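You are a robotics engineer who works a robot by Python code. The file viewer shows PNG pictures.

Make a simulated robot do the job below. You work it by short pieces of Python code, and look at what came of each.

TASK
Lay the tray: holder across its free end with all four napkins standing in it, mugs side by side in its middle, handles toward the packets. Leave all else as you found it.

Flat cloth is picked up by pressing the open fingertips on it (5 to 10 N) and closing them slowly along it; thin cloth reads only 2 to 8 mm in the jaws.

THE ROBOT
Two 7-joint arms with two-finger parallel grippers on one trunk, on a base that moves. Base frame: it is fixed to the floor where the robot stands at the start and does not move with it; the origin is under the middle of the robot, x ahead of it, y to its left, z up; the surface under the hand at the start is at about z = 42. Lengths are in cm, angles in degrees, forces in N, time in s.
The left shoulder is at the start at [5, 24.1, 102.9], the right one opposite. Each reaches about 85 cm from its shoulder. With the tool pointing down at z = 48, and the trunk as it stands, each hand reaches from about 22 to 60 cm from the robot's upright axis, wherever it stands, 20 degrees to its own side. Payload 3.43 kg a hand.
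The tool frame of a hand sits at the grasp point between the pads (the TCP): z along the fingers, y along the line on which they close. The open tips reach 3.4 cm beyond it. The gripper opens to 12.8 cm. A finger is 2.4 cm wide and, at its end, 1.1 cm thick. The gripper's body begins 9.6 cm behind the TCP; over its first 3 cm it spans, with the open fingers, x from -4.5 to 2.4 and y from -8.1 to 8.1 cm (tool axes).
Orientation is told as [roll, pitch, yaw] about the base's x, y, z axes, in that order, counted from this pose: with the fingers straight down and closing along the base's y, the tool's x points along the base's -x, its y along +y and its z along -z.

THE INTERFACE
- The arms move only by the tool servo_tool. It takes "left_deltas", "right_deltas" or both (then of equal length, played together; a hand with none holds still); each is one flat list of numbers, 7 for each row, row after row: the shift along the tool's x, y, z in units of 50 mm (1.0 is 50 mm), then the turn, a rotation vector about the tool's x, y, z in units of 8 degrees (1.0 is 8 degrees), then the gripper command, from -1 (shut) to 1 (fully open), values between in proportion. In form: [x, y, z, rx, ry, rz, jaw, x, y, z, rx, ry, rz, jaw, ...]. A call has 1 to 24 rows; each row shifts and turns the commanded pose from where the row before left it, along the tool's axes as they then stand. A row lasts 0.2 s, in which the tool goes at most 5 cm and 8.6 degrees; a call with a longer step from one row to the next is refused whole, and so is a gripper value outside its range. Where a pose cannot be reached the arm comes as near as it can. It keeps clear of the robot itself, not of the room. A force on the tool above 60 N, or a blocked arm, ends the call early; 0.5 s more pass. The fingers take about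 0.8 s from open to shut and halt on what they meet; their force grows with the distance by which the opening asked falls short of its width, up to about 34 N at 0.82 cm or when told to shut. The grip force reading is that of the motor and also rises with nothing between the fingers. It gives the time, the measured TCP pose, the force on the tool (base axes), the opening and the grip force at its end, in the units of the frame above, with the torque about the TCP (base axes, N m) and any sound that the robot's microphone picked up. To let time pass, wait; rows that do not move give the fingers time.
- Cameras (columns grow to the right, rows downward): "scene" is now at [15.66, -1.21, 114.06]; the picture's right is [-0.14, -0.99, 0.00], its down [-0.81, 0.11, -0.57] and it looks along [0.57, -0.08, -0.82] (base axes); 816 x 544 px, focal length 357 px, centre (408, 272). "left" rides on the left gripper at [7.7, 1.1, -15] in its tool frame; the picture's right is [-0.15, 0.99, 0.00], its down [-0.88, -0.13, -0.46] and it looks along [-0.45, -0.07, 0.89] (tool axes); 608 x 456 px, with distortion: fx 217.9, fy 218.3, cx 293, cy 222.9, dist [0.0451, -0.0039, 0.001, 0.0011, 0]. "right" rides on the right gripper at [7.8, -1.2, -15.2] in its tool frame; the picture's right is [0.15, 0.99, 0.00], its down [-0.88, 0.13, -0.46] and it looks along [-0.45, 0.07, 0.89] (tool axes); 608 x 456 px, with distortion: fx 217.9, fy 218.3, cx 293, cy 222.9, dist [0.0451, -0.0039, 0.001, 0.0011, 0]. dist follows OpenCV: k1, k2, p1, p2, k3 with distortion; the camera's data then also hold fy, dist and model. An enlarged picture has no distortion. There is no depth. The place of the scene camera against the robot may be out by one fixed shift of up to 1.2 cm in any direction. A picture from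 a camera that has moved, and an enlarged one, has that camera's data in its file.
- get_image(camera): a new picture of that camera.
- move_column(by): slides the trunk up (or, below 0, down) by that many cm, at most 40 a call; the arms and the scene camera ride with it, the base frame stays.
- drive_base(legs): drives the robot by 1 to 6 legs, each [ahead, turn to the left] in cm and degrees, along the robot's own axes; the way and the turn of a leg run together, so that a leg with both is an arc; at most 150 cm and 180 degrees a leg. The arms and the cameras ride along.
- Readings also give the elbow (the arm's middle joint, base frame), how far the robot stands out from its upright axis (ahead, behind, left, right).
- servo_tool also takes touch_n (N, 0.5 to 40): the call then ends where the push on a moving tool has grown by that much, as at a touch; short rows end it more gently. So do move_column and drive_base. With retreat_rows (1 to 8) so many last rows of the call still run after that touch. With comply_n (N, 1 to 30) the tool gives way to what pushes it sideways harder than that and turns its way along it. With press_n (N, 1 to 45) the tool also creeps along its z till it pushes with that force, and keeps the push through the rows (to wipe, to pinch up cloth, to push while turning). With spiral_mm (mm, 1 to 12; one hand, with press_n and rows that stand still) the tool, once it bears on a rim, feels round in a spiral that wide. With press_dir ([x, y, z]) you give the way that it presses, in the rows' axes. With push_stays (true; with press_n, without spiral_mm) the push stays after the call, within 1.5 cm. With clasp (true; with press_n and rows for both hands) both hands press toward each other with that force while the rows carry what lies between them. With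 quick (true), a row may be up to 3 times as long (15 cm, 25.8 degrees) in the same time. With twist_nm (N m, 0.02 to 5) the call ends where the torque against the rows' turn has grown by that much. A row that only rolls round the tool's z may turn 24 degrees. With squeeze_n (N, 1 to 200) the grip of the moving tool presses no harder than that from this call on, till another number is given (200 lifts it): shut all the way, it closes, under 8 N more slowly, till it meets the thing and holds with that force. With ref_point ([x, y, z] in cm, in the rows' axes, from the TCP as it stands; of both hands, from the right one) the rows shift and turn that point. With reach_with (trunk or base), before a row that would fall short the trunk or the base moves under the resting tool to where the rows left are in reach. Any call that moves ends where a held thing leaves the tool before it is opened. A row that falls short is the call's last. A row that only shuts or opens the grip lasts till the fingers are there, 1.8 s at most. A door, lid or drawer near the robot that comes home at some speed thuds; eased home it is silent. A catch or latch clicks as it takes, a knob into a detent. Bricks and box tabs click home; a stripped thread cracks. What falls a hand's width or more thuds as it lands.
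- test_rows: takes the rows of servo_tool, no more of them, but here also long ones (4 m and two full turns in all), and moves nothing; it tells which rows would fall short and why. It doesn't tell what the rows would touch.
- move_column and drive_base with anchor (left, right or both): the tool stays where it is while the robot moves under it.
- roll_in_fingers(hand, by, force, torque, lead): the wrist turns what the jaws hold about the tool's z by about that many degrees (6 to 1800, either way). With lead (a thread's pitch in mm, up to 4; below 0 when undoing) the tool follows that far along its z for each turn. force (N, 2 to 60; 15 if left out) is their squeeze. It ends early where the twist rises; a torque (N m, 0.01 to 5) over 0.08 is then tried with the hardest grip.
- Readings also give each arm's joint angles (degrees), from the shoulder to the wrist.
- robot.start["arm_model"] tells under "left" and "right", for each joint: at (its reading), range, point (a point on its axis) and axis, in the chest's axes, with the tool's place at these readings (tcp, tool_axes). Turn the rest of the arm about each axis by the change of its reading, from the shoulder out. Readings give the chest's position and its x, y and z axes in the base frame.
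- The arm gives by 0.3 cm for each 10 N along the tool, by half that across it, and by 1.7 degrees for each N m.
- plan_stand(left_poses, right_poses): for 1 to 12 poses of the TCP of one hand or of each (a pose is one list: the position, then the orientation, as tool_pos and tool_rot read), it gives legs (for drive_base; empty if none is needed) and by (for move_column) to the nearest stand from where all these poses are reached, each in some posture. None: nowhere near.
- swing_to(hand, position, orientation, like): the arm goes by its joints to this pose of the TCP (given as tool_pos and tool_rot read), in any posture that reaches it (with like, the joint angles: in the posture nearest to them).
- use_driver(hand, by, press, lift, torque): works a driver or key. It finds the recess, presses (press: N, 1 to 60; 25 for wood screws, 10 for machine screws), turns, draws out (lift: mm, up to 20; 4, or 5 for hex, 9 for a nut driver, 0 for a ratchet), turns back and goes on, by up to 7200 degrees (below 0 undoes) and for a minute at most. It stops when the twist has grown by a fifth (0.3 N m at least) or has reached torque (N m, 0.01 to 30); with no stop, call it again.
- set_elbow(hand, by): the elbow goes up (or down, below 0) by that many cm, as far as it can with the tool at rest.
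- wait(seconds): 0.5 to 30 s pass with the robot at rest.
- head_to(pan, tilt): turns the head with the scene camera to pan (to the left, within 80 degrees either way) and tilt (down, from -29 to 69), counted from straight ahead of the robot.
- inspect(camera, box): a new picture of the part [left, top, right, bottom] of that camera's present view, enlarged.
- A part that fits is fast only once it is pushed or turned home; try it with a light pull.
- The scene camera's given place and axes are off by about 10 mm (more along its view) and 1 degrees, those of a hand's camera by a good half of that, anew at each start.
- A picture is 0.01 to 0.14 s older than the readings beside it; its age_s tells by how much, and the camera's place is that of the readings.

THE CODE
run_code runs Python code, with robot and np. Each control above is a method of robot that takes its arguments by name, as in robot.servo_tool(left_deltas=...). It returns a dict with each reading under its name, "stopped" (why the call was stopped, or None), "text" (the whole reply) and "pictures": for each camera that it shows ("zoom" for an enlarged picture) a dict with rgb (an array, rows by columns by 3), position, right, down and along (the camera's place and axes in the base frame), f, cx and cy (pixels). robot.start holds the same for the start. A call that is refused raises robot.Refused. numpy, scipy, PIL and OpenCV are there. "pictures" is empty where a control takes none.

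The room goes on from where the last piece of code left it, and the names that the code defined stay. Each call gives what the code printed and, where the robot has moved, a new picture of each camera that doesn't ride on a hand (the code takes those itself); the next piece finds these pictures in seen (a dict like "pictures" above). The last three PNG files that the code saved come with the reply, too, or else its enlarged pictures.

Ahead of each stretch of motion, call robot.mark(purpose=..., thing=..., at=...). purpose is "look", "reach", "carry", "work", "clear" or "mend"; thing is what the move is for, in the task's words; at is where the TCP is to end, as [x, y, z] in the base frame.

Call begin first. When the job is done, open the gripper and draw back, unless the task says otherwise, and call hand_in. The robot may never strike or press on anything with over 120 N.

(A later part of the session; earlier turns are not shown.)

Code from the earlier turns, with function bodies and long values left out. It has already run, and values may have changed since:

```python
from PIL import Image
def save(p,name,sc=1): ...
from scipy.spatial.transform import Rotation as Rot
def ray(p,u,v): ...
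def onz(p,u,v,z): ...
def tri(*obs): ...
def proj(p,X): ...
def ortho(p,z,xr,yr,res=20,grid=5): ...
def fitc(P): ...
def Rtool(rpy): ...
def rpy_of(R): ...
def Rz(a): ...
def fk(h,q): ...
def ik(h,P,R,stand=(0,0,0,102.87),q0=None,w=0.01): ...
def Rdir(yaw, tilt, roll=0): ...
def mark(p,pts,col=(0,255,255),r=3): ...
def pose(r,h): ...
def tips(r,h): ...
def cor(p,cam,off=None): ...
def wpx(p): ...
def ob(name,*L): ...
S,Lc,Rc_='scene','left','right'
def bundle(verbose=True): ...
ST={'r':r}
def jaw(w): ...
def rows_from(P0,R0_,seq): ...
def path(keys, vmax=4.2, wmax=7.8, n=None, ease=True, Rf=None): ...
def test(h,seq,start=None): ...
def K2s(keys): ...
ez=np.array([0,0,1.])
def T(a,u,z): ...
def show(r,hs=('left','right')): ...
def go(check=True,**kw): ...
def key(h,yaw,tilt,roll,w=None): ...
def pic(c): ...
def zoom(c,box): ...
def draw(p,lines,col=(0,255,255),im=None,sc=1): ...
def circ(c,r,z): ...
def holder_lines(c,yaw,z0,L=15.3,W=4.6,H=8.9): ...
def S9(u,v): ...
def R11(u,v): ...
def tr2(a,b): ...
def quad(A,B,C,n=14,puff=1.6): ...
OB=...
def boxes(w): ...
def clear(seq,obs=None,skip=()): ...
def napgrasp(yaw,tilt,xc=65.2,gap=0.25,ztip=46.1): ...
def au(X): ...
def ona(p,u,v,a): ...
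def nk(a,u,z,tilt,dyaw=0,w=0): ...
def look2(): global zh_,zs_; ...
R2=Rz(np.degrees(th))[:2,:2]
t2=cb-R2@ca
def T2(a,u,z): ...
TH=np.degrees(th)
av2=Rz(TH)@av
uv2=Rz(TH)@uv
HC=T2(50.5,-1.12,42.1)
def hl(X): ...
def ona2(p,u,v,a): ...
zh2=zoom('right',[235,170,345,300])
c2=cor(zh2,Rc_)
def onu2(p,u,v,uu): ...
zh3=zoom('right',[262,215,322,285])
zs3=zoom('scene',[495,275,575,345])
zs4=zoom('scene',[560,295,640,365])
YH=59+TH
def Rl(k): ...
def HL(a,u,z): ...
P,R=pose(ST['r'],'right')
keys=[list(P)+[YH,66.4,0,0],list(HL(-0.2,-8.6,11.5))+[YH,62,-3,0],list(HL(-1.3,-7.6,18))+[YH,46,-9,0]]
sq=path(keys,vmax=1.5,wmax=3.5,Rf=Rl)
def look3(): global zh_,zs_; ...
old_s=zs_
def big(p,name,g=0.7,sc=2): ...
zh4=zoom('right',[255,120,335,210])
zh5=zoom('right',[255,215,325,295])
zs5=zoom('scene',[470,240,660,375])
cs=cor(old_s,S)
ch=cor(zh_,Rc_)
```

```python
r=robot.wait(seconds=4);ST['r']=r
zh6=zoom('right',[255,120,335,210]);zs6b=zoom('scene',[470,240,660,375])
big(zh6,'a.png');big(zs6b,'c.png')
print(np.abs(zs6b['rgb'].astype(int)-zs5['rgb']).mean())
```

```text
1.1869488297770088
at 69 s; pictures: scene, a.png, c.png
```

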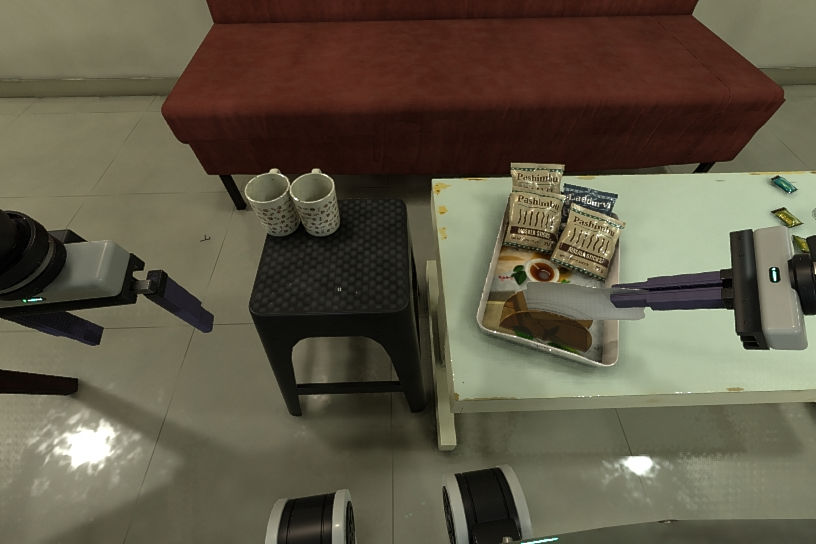

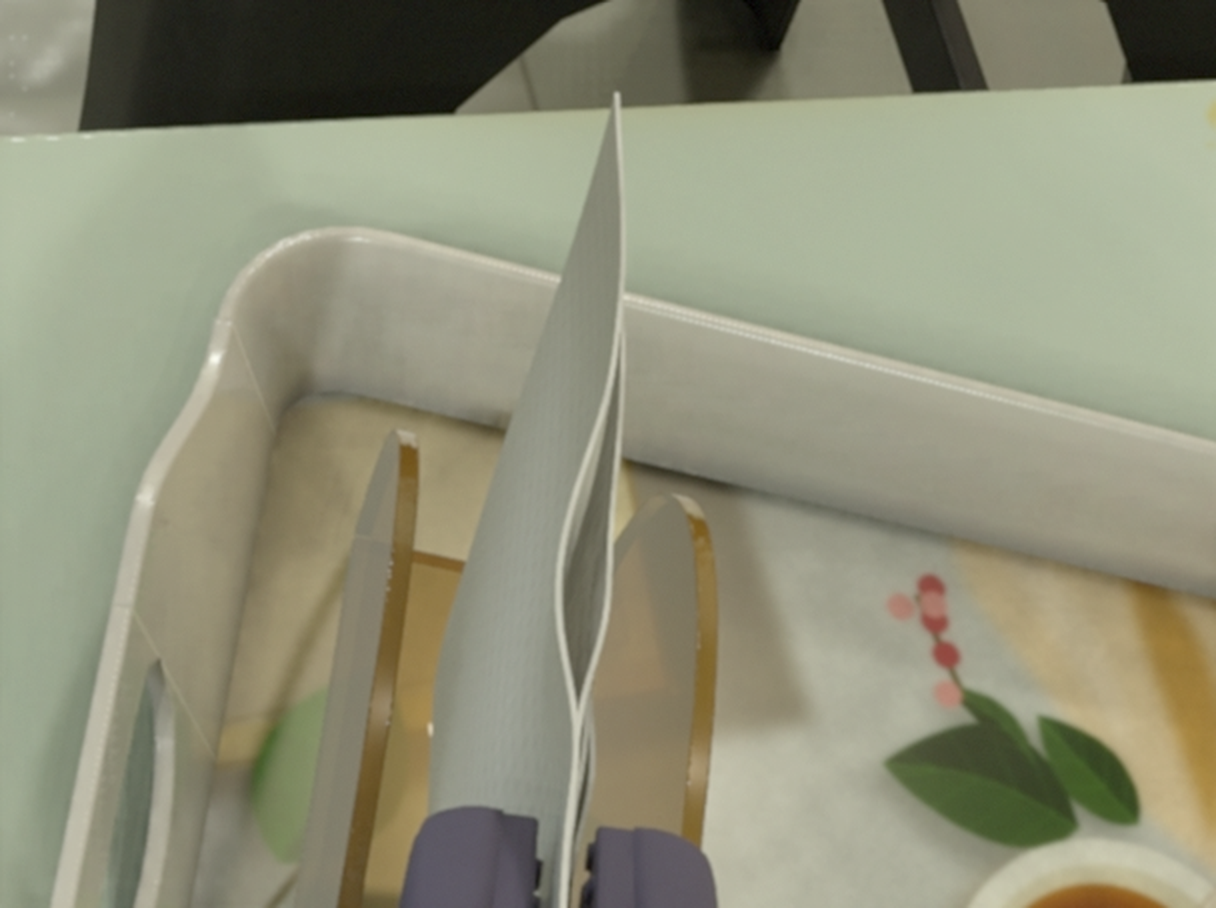

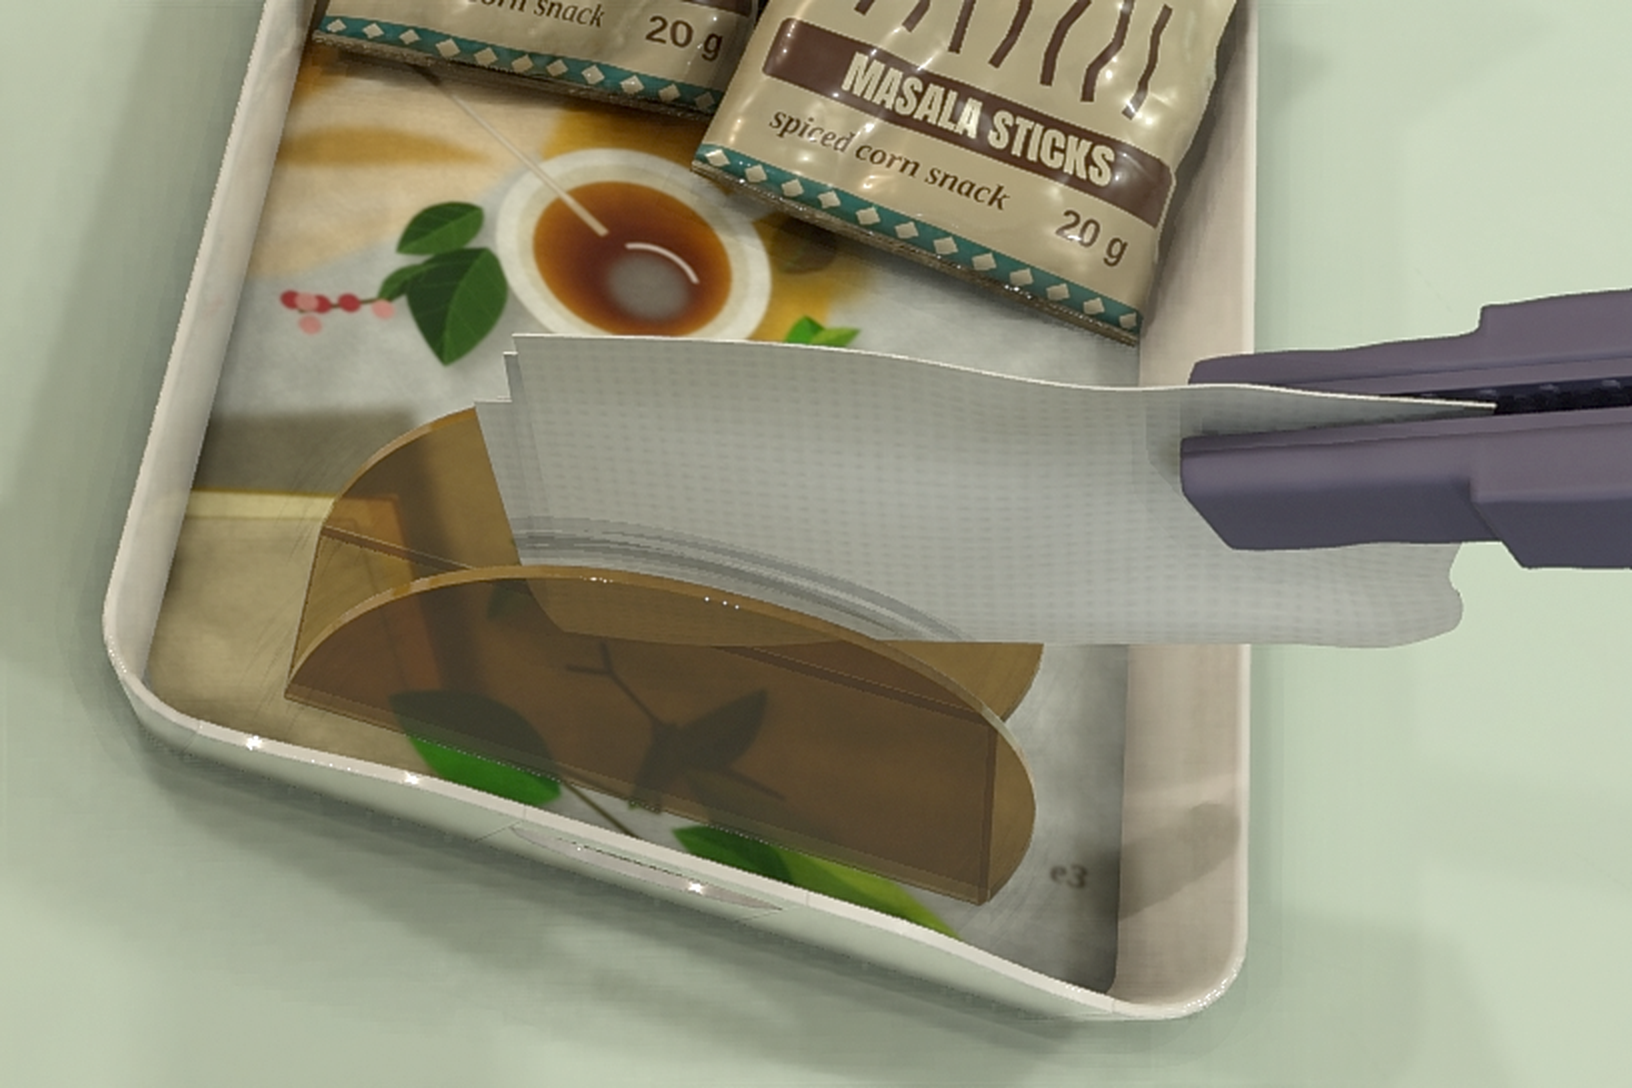

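```python
ol=np.array([[-7.65,0],[-7.5,2.72],[-6.77,4.96],[-5.65,6.78],[-4.21,8.04],[-2.03,8.9],[0,9.2]]);ol=np.vstack([ol,ol[-2::-1]*[-1,1]])
tt=np.linspace(0,len(ol)-1,200);olf=np.c_[np.interp(tt,range(len(ol)),ol[:,0]),np.interp(tt,range(len(ol)),ol[:,1])]
OB['holder']=np.array([HL(a,u,z) for a in (-2.3,-2.0,2.0,2.3) for u,z in olf])
def mv(X): X=np.array(X,float);X[:,:2]=X[:,:2]@R2.T+t2;return X
OB['rim']=mv(OB['rim']);OB['packets']=mv(OB['packets'])
robot.mark(purpose='mend',thing='napkins',at=[round(float(x),1) for x in HL(-1.3,-7.4,11.2)])
keys=[list(pose(ST['r'],'right')[0])+[YH,46,-9,0],list(HL(-1.3,-7.4,14.2))+[YH,59,-10,0],list(HL(-1.3,-7.4,11.2))+[YH,68,-11,0]]
sq=path(keys,vmax=1.2,wmax=3.5,Rf=Rl);print(len(sq),clear(sq,skip=('stool','mugs')),clear([(sq[-1][0],sq[-1][1],jaw(w)) for w in (1,2,3,4,5)],skip=('stool','mugs')))
r=go(right=sq)
look3()
```

```text
8 {'packets': (15.78, 'body', 7), 'rim': (4.62, 'tip-1', 7), 'table': (8.75, 'tip-1', 7), 'holder': (0.79, 'tip-1', 7)} {'packets': (14.15, 'tip+1', 4), 'rim': (3.04, 'tip-1', 4), 'table': (8.27, 'tip-1', 4), 'holder': (0.72, 'tip-1', 2)}
t 70.9 stopped None chest [0.02, -0.02, 91.19] base [0.13, 0.39, 0.2]
right [36.41, -34.99, 53.36] [27.5, 65.6, -91.2] F [-0.5, 1.3, 0.5] T [0.0, 0.03, 0.02] open 0.43 grip 18.2 q [64.1, 82.9, -123.0, 89.6, 20.6, 50.5, -161.6]
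["right joints allow a turn about the tool's z of: [330.0, -10.0]"]
at 71 s; pictures: scene, a.png, b.png
```

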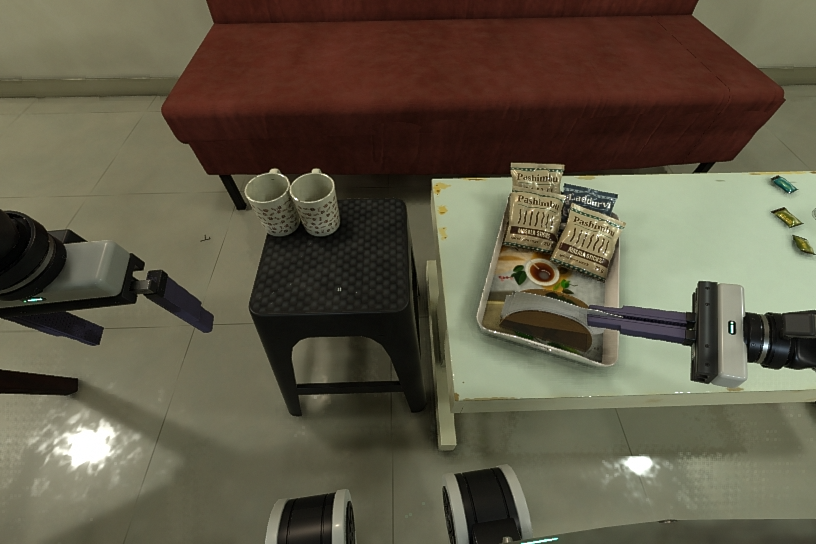

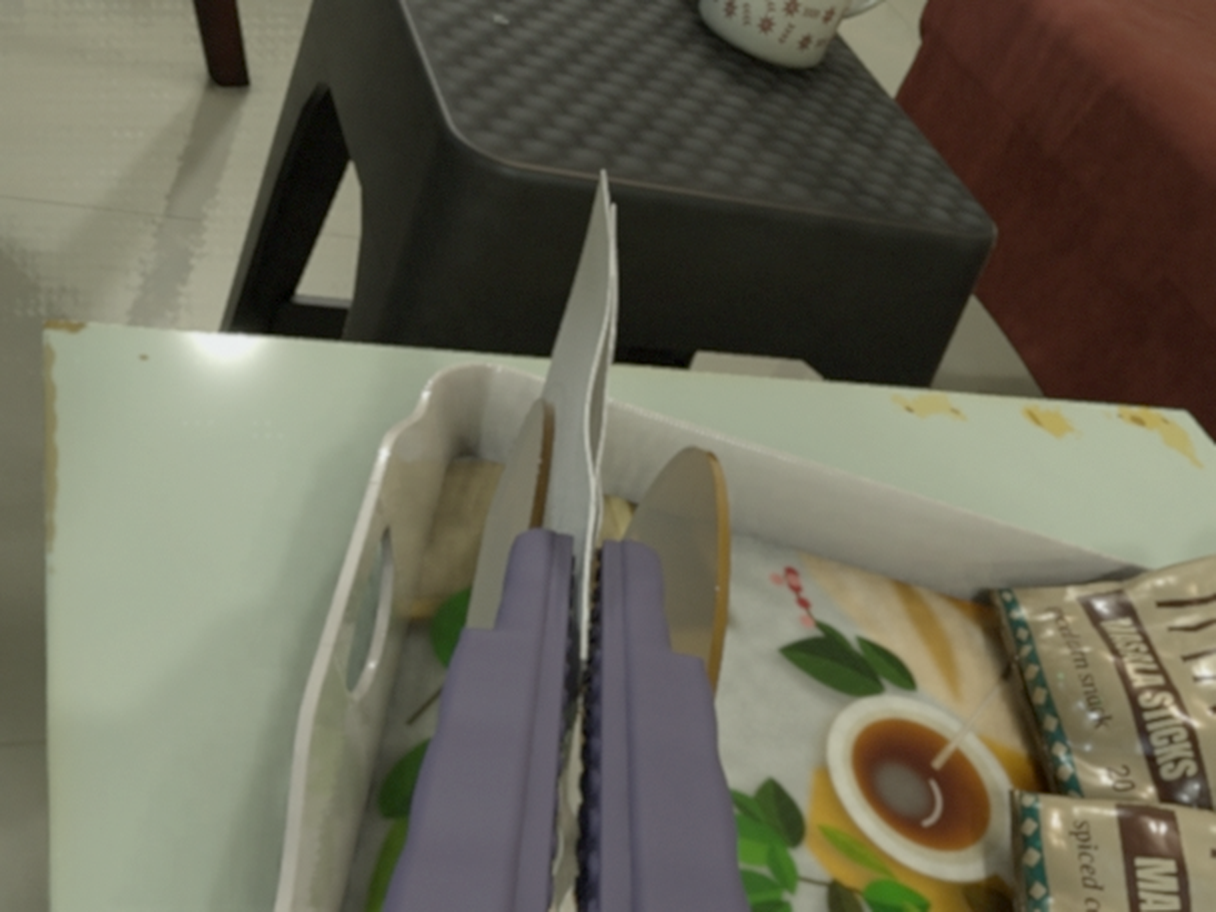

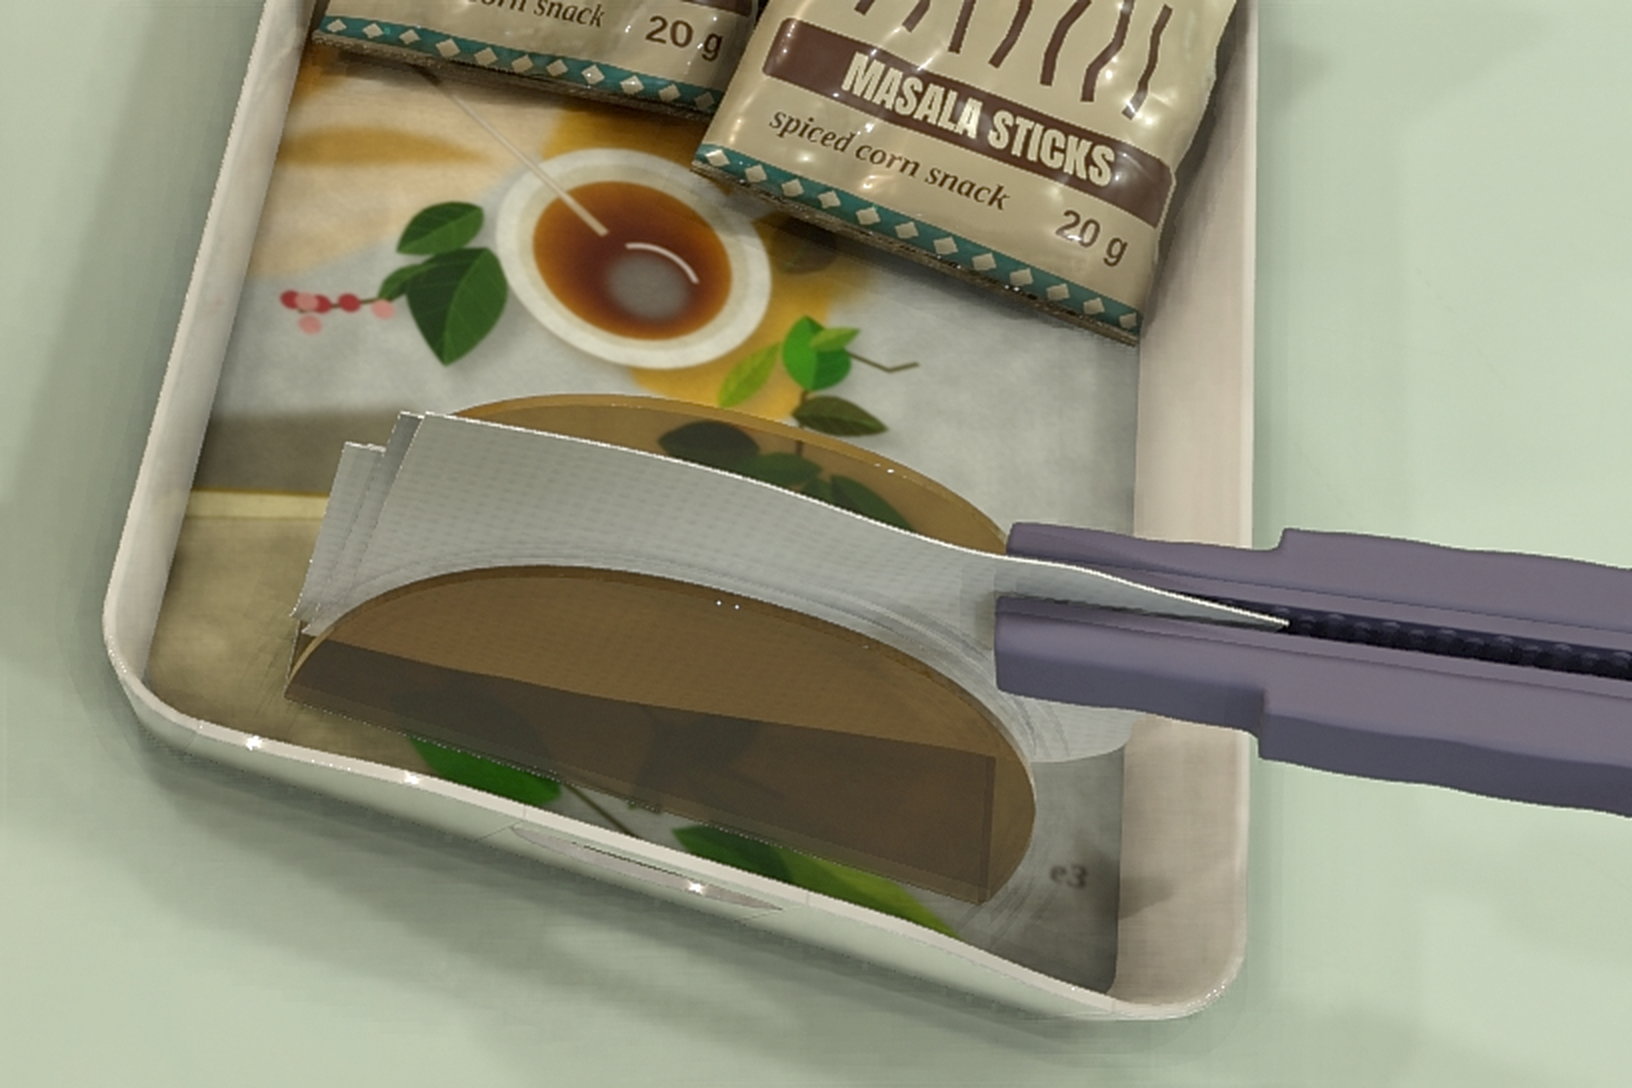

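```python
cs=cor(zs_,S);ch=cor(zh_,Rc_)
print('tcp',hl(pose(ST['r'],'right')[0]))
print('n1 TL',[(hl(X),e) for X,e in [tri((cs,213,206),(ch,301.5,85))]])
print('n2 TL',[(hl(X),e) for X,e in [tri((cs,200,206),(ch,307,102))]])
for n,px,aa in [('n1 BL',(305,632),(-1.5,-1,-0.5)),('n4 BL',(293,612),(-1,-0.5,0)),('mid sil',(650,700),(-1.5,-1,0)),('BR sil',(1070,762),(-1.5,-1,0)),('n4 TL',(344,443),(-1,-0.5,0))]:
    print(n,[hl(ona2(cs,px[0]/2,px[1]/2,a)).tolist() for a in aa])
big(zoom('scene',[490,280,560,340]),'a.png',sc=1.5);big(zoom('right',[255,120,335,210]),'b.png')
```

```text
tcp [-1.54 -7.18 11.26]
n1 TL [(array([-2.45,  7.38, 12.66]), [0.1, 0.1])]
n2 TL [(array([-1.91,  7.74, 11.74]), [0.06, 0.06])]
n1 BL [[-1.5, 7.57, 2.11], [-1.0, 7.48, 1.26], [-0.5, 7.39, 0.41]]
n4 BL [[-1.0, 7.9, 1.96], [-0.5, 7.82, 1.12], [0.0, 7.73, 0.28]]
mid sil [[-1.5, 0.46, 3.43], [-1.0, 0.26, 2.6], [0.0, -0.13, 0.95]]
BR sil [[-1.5, -7.19, 5.68], [-1.0, -7.5, 4.88], [0.0, -8.12, 3.3]]
n4 TL [[-1.0, 8.35, 8.96], [-0.5, 8.27, 8.22], [0.0, 8.19, 7.49]]
at 71 s; pictures: a.png, b.png
```

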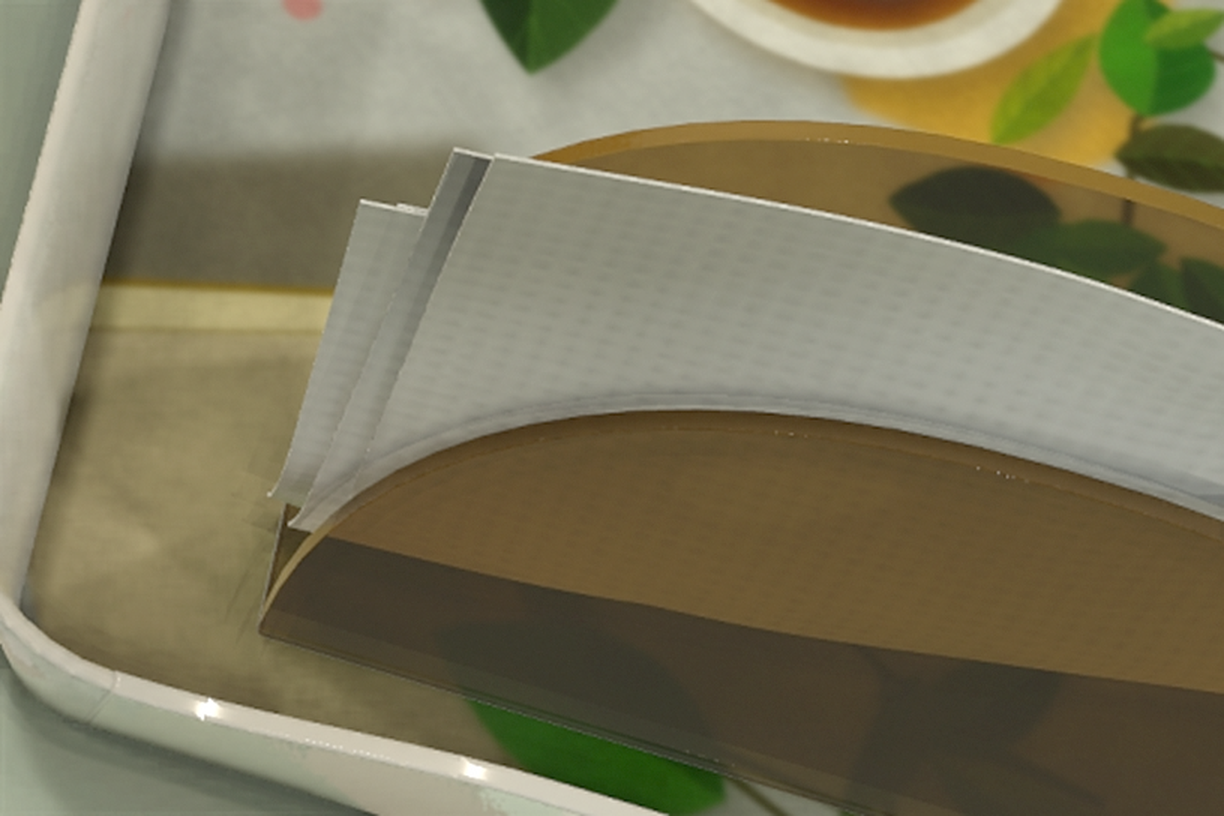

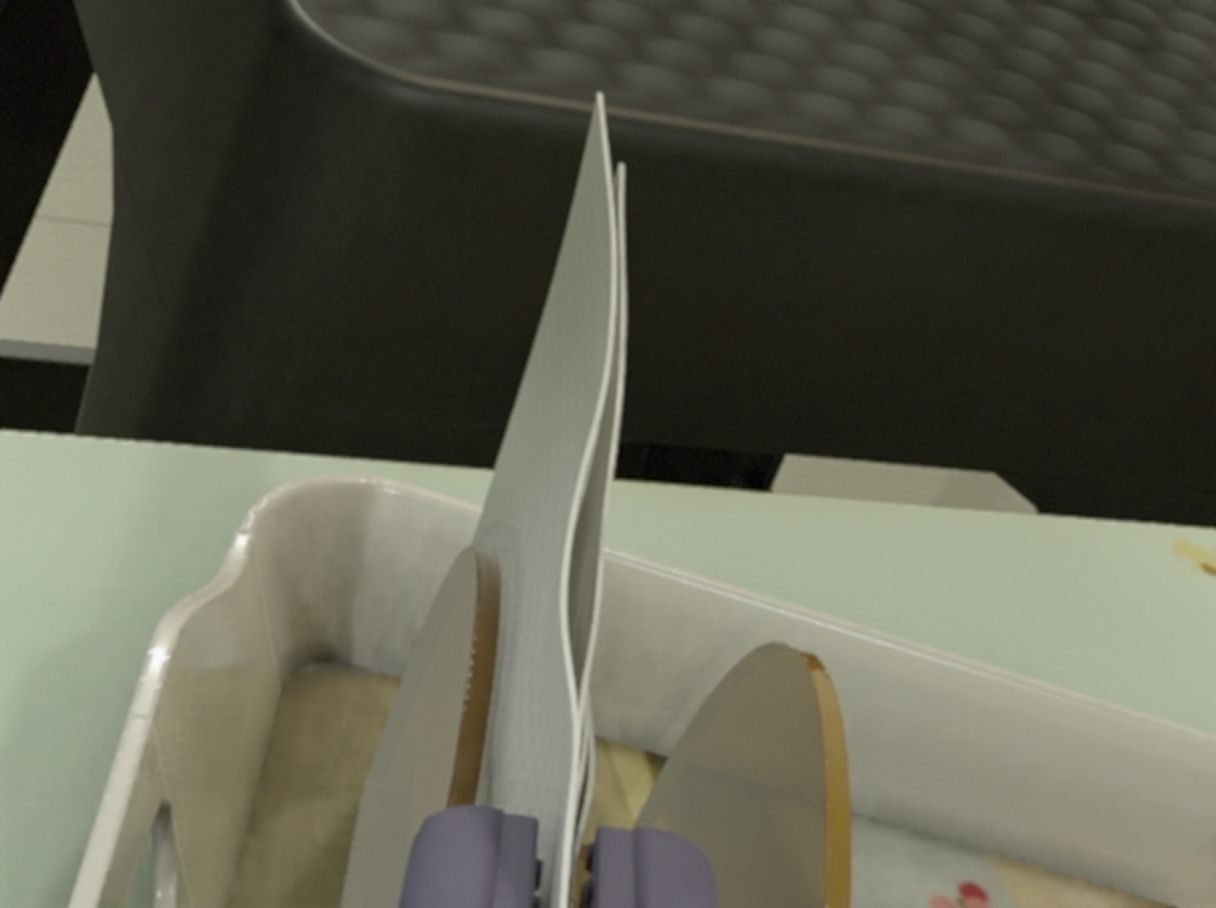

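```python
P,R=pose(ST['r'],'right')
robot.mark(purpose='clear',thing='napkins',at=[round(float(x),1) for x in HL(-1.5,-13,17)])
print(clear([(P,R,jaw(w)) for w in (1,2,3,4,5)],skip=('stool','mugs'))['holder'])
r=go(right=[(P,R,jaw(w)) for w in (0.9,1.4,2.1,3.0,4.0)],check=False)
look3()
```

```text
(0.69, 'tip-1', 0)
t 73.9 stopped None chest [0.02, -0.02, 91.19] base [0.13, 0.39, 0.2]
right [36.43, -34.98, 53.39] [27.5, 65.5, -91.2] F [0.1, -0.5, -0.3] T [0.01, 0.02, -0.01] open 3.99 grip 0.0 q [64.1, 82.9, -122.9, 89.6, 20.4, 50.4, -161.5]
["right joints allow a turn about the tool's z of: [330.0, -10.0]"]
at 74 s; pictures: scene, a.png, b.png
```

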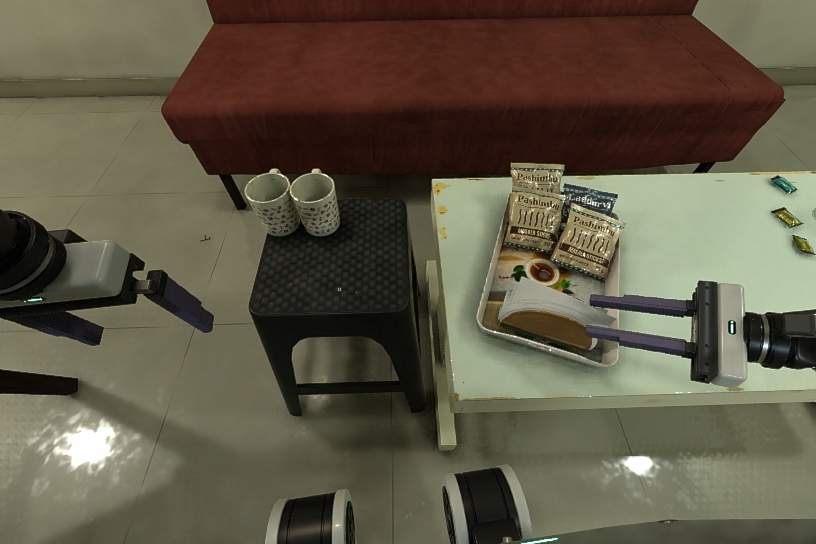

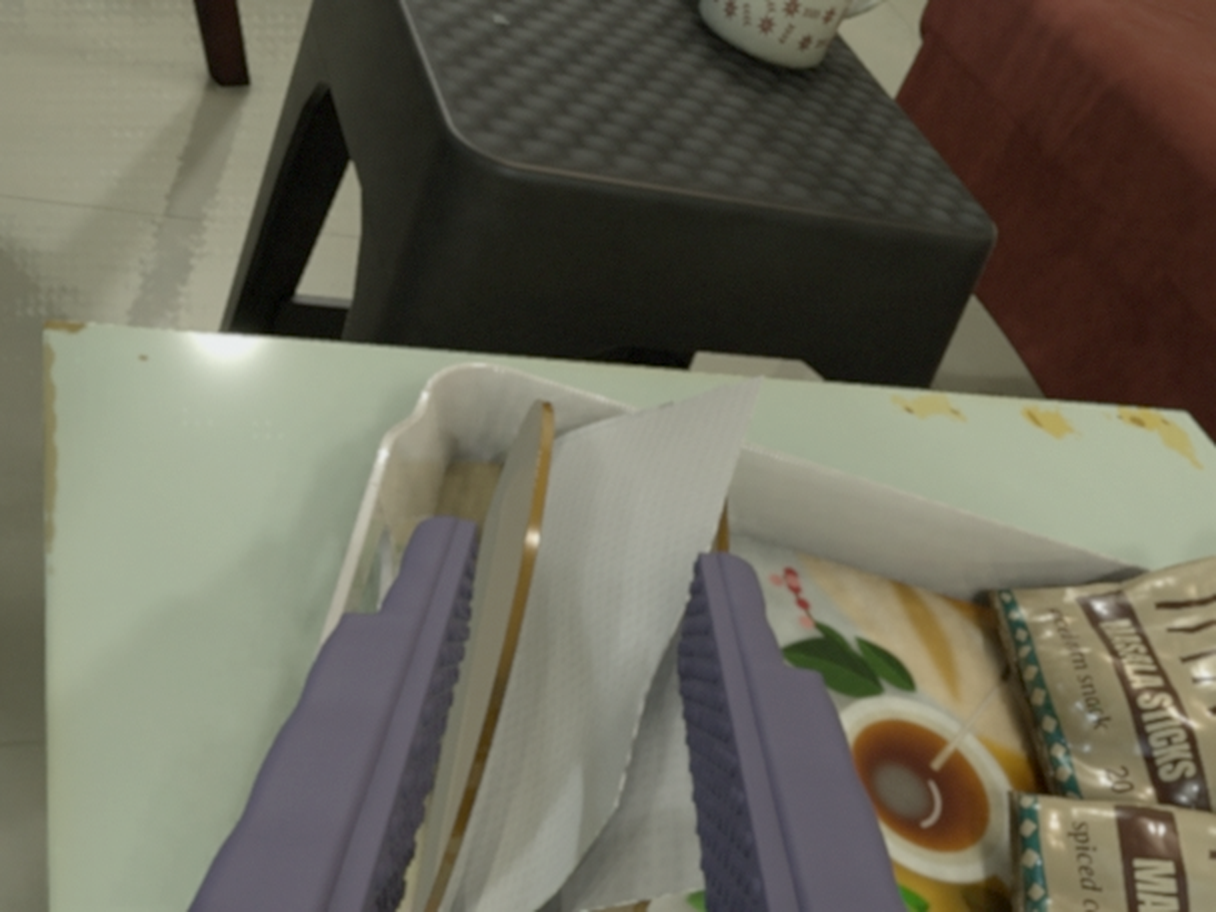

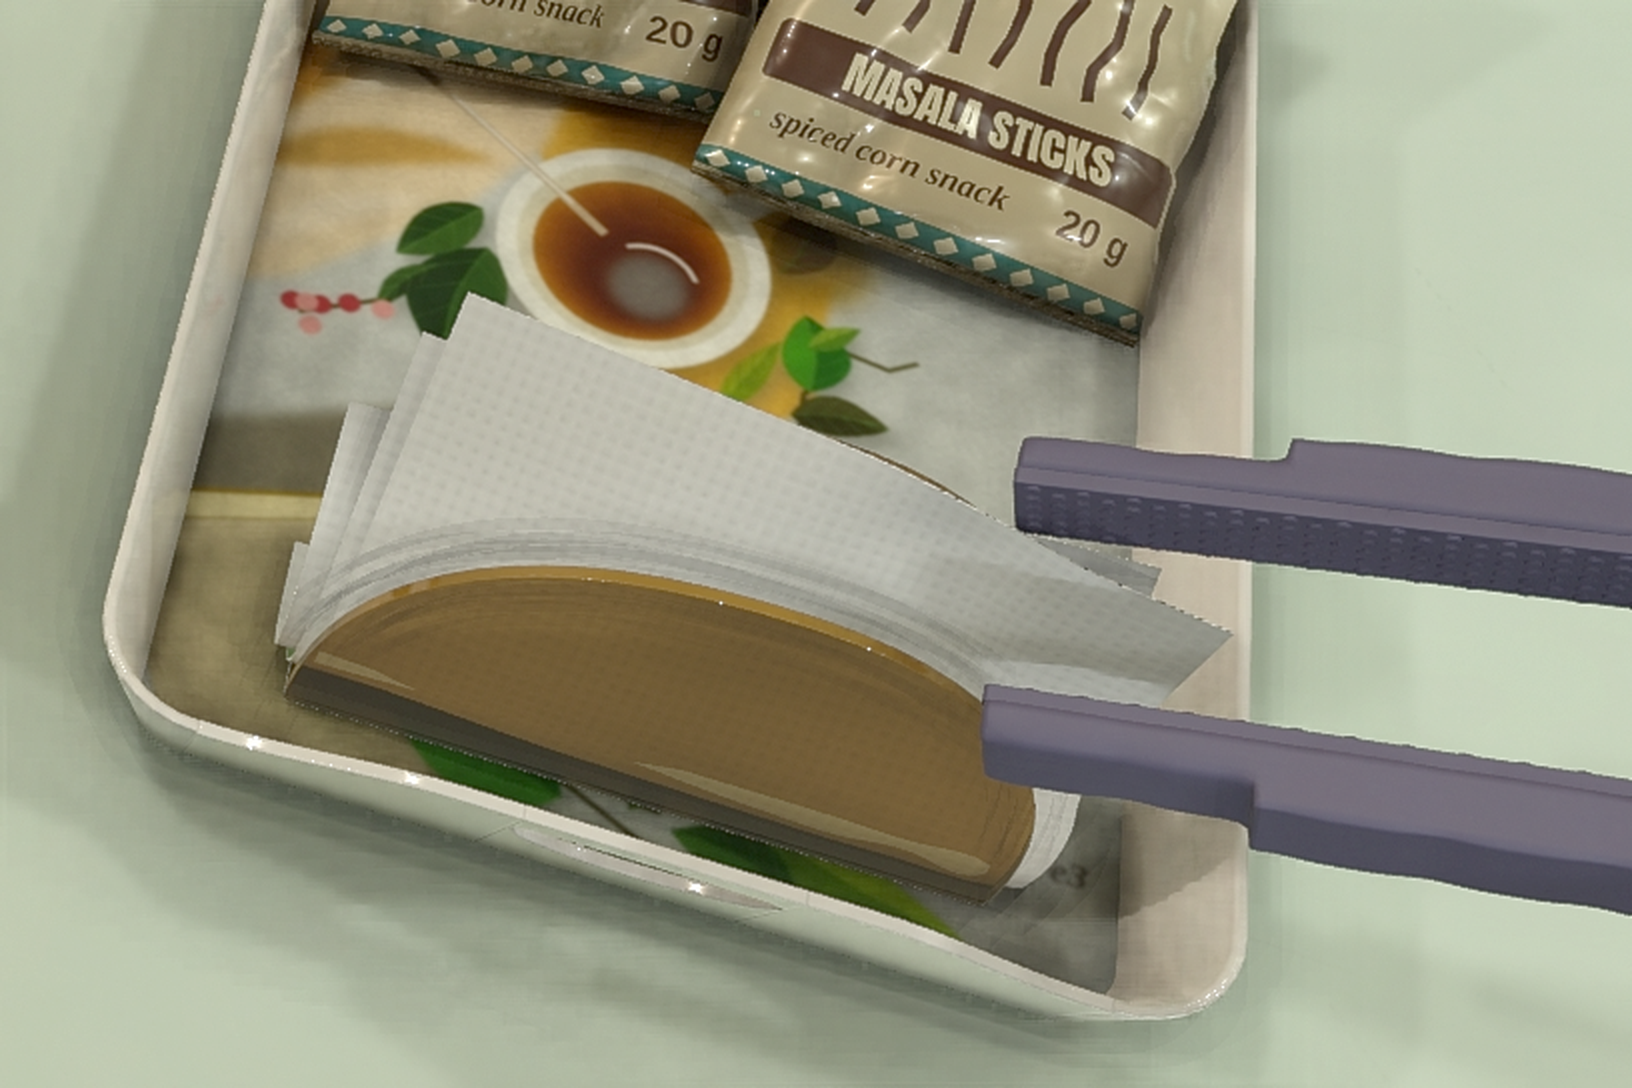

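```python
P,R=pose(ST['r'],'right')
robot.mark(purpose='clear',thing='napkins',at=[round(float(x),1) for x in HL(-0.5,-17,13)])
keys=[list(P)+[YH,68,-11,4],list(HL(-1.3,-10.5,12.6))+[YH,68,-8,5.5],list(HL(-0.5,-17.5,13))+[YH,68,-2,8]]
sq=path(keys,vmax=2.5,wmax=3.5,Rf=Rl);print(len(sq),clear(sq,skip=('stool','mugs')))
r=go(right=sq)
zh_=zoom('right',[235,150,355,290]);zs_=zoom('scene',[470,240,660,375]);big(zh_,'a.png');big(zs_,'b.png')
```

```text
6 {'packets': (13.95, 'tip+1', 3), 'rim': (3.77, 'tip-1', 0), 'table': (9.01, 'tip-1', 0), 'holder': (1.92, 'tip-1', 0)}
t 76.4 stopped None chest [0.02, -0.02, 91.19] base [0.13, 0.39, 0.2]
right [32.83, -44.58, 55.26] [5.5, 68.1, -111.1] F [0.5, 0.3, 0.5] T [0.0, 0.01, -0.01] open 8.26 grip 0.0 q [62.7, 85.9, -122.2, 72.4, 12.4, 71.4, -146.1]
["right joints allow a turn about the tool's z of: [320.0, -20.0]"]
at 76 s; pictures: scene, a.png, b.png
```

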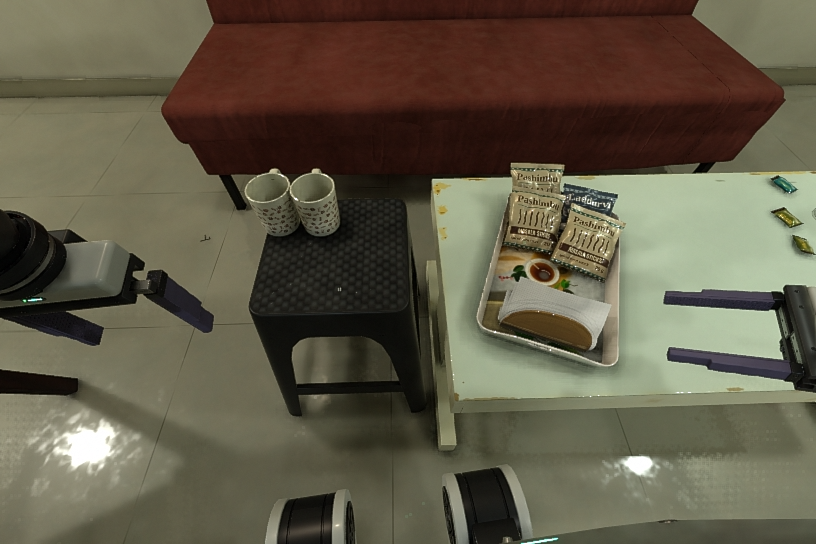

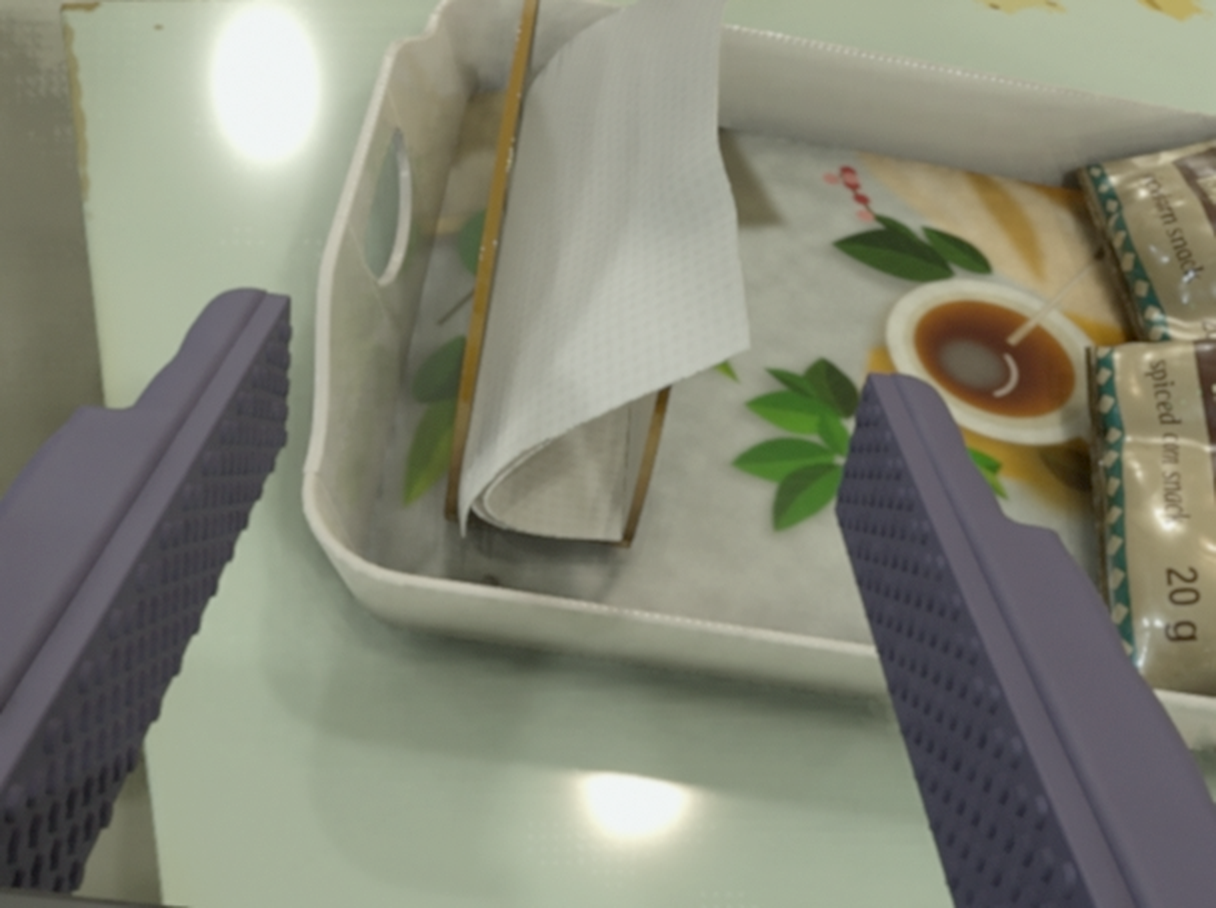

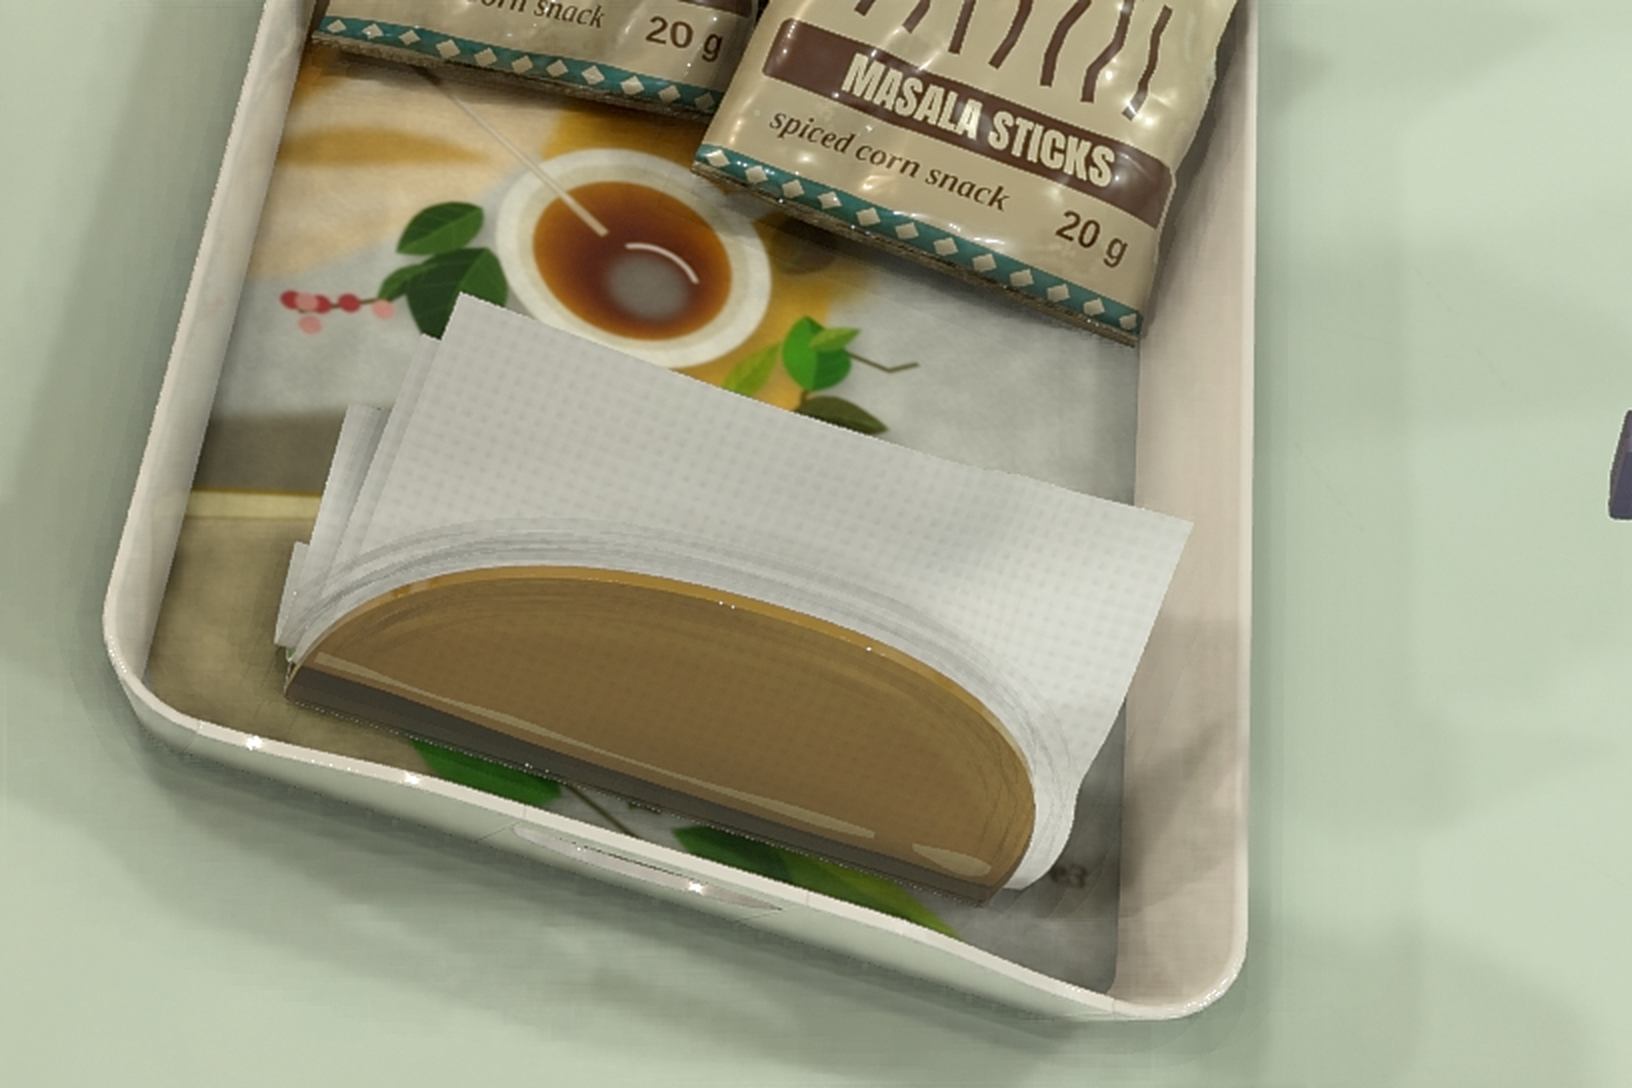

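```python
zh7=zoom('right',[272,185,332,245]);big(zh7,'a.png',0.9)
zs7b=zoom('scene',[490,270,560,340]);big(zs7b,'b.png',0.9,1.5)
zh8=zoom('right',[255,120,345,240]);big(zh8,'c.png',0.9)
ch=cor(zh_,Rc_);cs=cor(zs_,S)
print('n1 TR',[(hl(X),e) for X,e in [tri((cs,596.5,261),(ch,374,173))]])
for n,px in [('n4 BR',(622,540)),('heel',(483,505)),('up',(530,457)),('up2',(590,420)),('n1 BR',(463,535))]:
    print(n,[hl(onu2(ch,px[0]/2,px[1]/2,uu)).tolist() for uu in (-7.6,-8.2)])
for n,px,aa in [('n1 TL',(458,293),(2,2.5,3)),('n2 TL',(422,335),(2,2.5,3)),('n3 TL',(348,405),(1.5,2,2.5)),('low TL',(295,543),(0,1,2))]:
    print(n,[hl(ona2(cs,px[0]/2,px[1]/2,a)).tolist() for a in aa])
```

```text
n1 TR [(array([ 3.09, -8.31,  8.34]), [0.06, 0.06])]
n4 BR [[1.85, -7.6, 0.86], [1.74, -8.2, 1.6]]
heel [[-1.55, -7.6, 1.34], [-1.55, -8.2, 2.07]]
up [[-0.69, -7.6, 3.26], [-0.72, -8.2, 3.93]]
up2 [[0.43, -7.6, 4.76], [0.36, -8.2, 5.39]]
n1 BR [[-1.9, -7.6, 0.11], [-1.89, -8.2, 0.87]]
n1 TL [[2.0, 6.99, 10.88], [2.5, 6.9, 10.23], [3.0, 6.81, 9.58]]
n2 TL [[2.0, 7.3, 9.18], [2.5, 7.22, 8.51], [3.0, 7.13, 7.84]]
n3 TL [[1.5, 8.2, 6.74], [2.0, 8.13, 6.02], [2.5, 8.05, 5.31]]
low TL [[-0.0, 8.31, 3.19], [1.0, 8.15, 1.59], [2.0, 8.0, 0.0]]
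at 76 s; pictures: a.png, b.png, c.png
```

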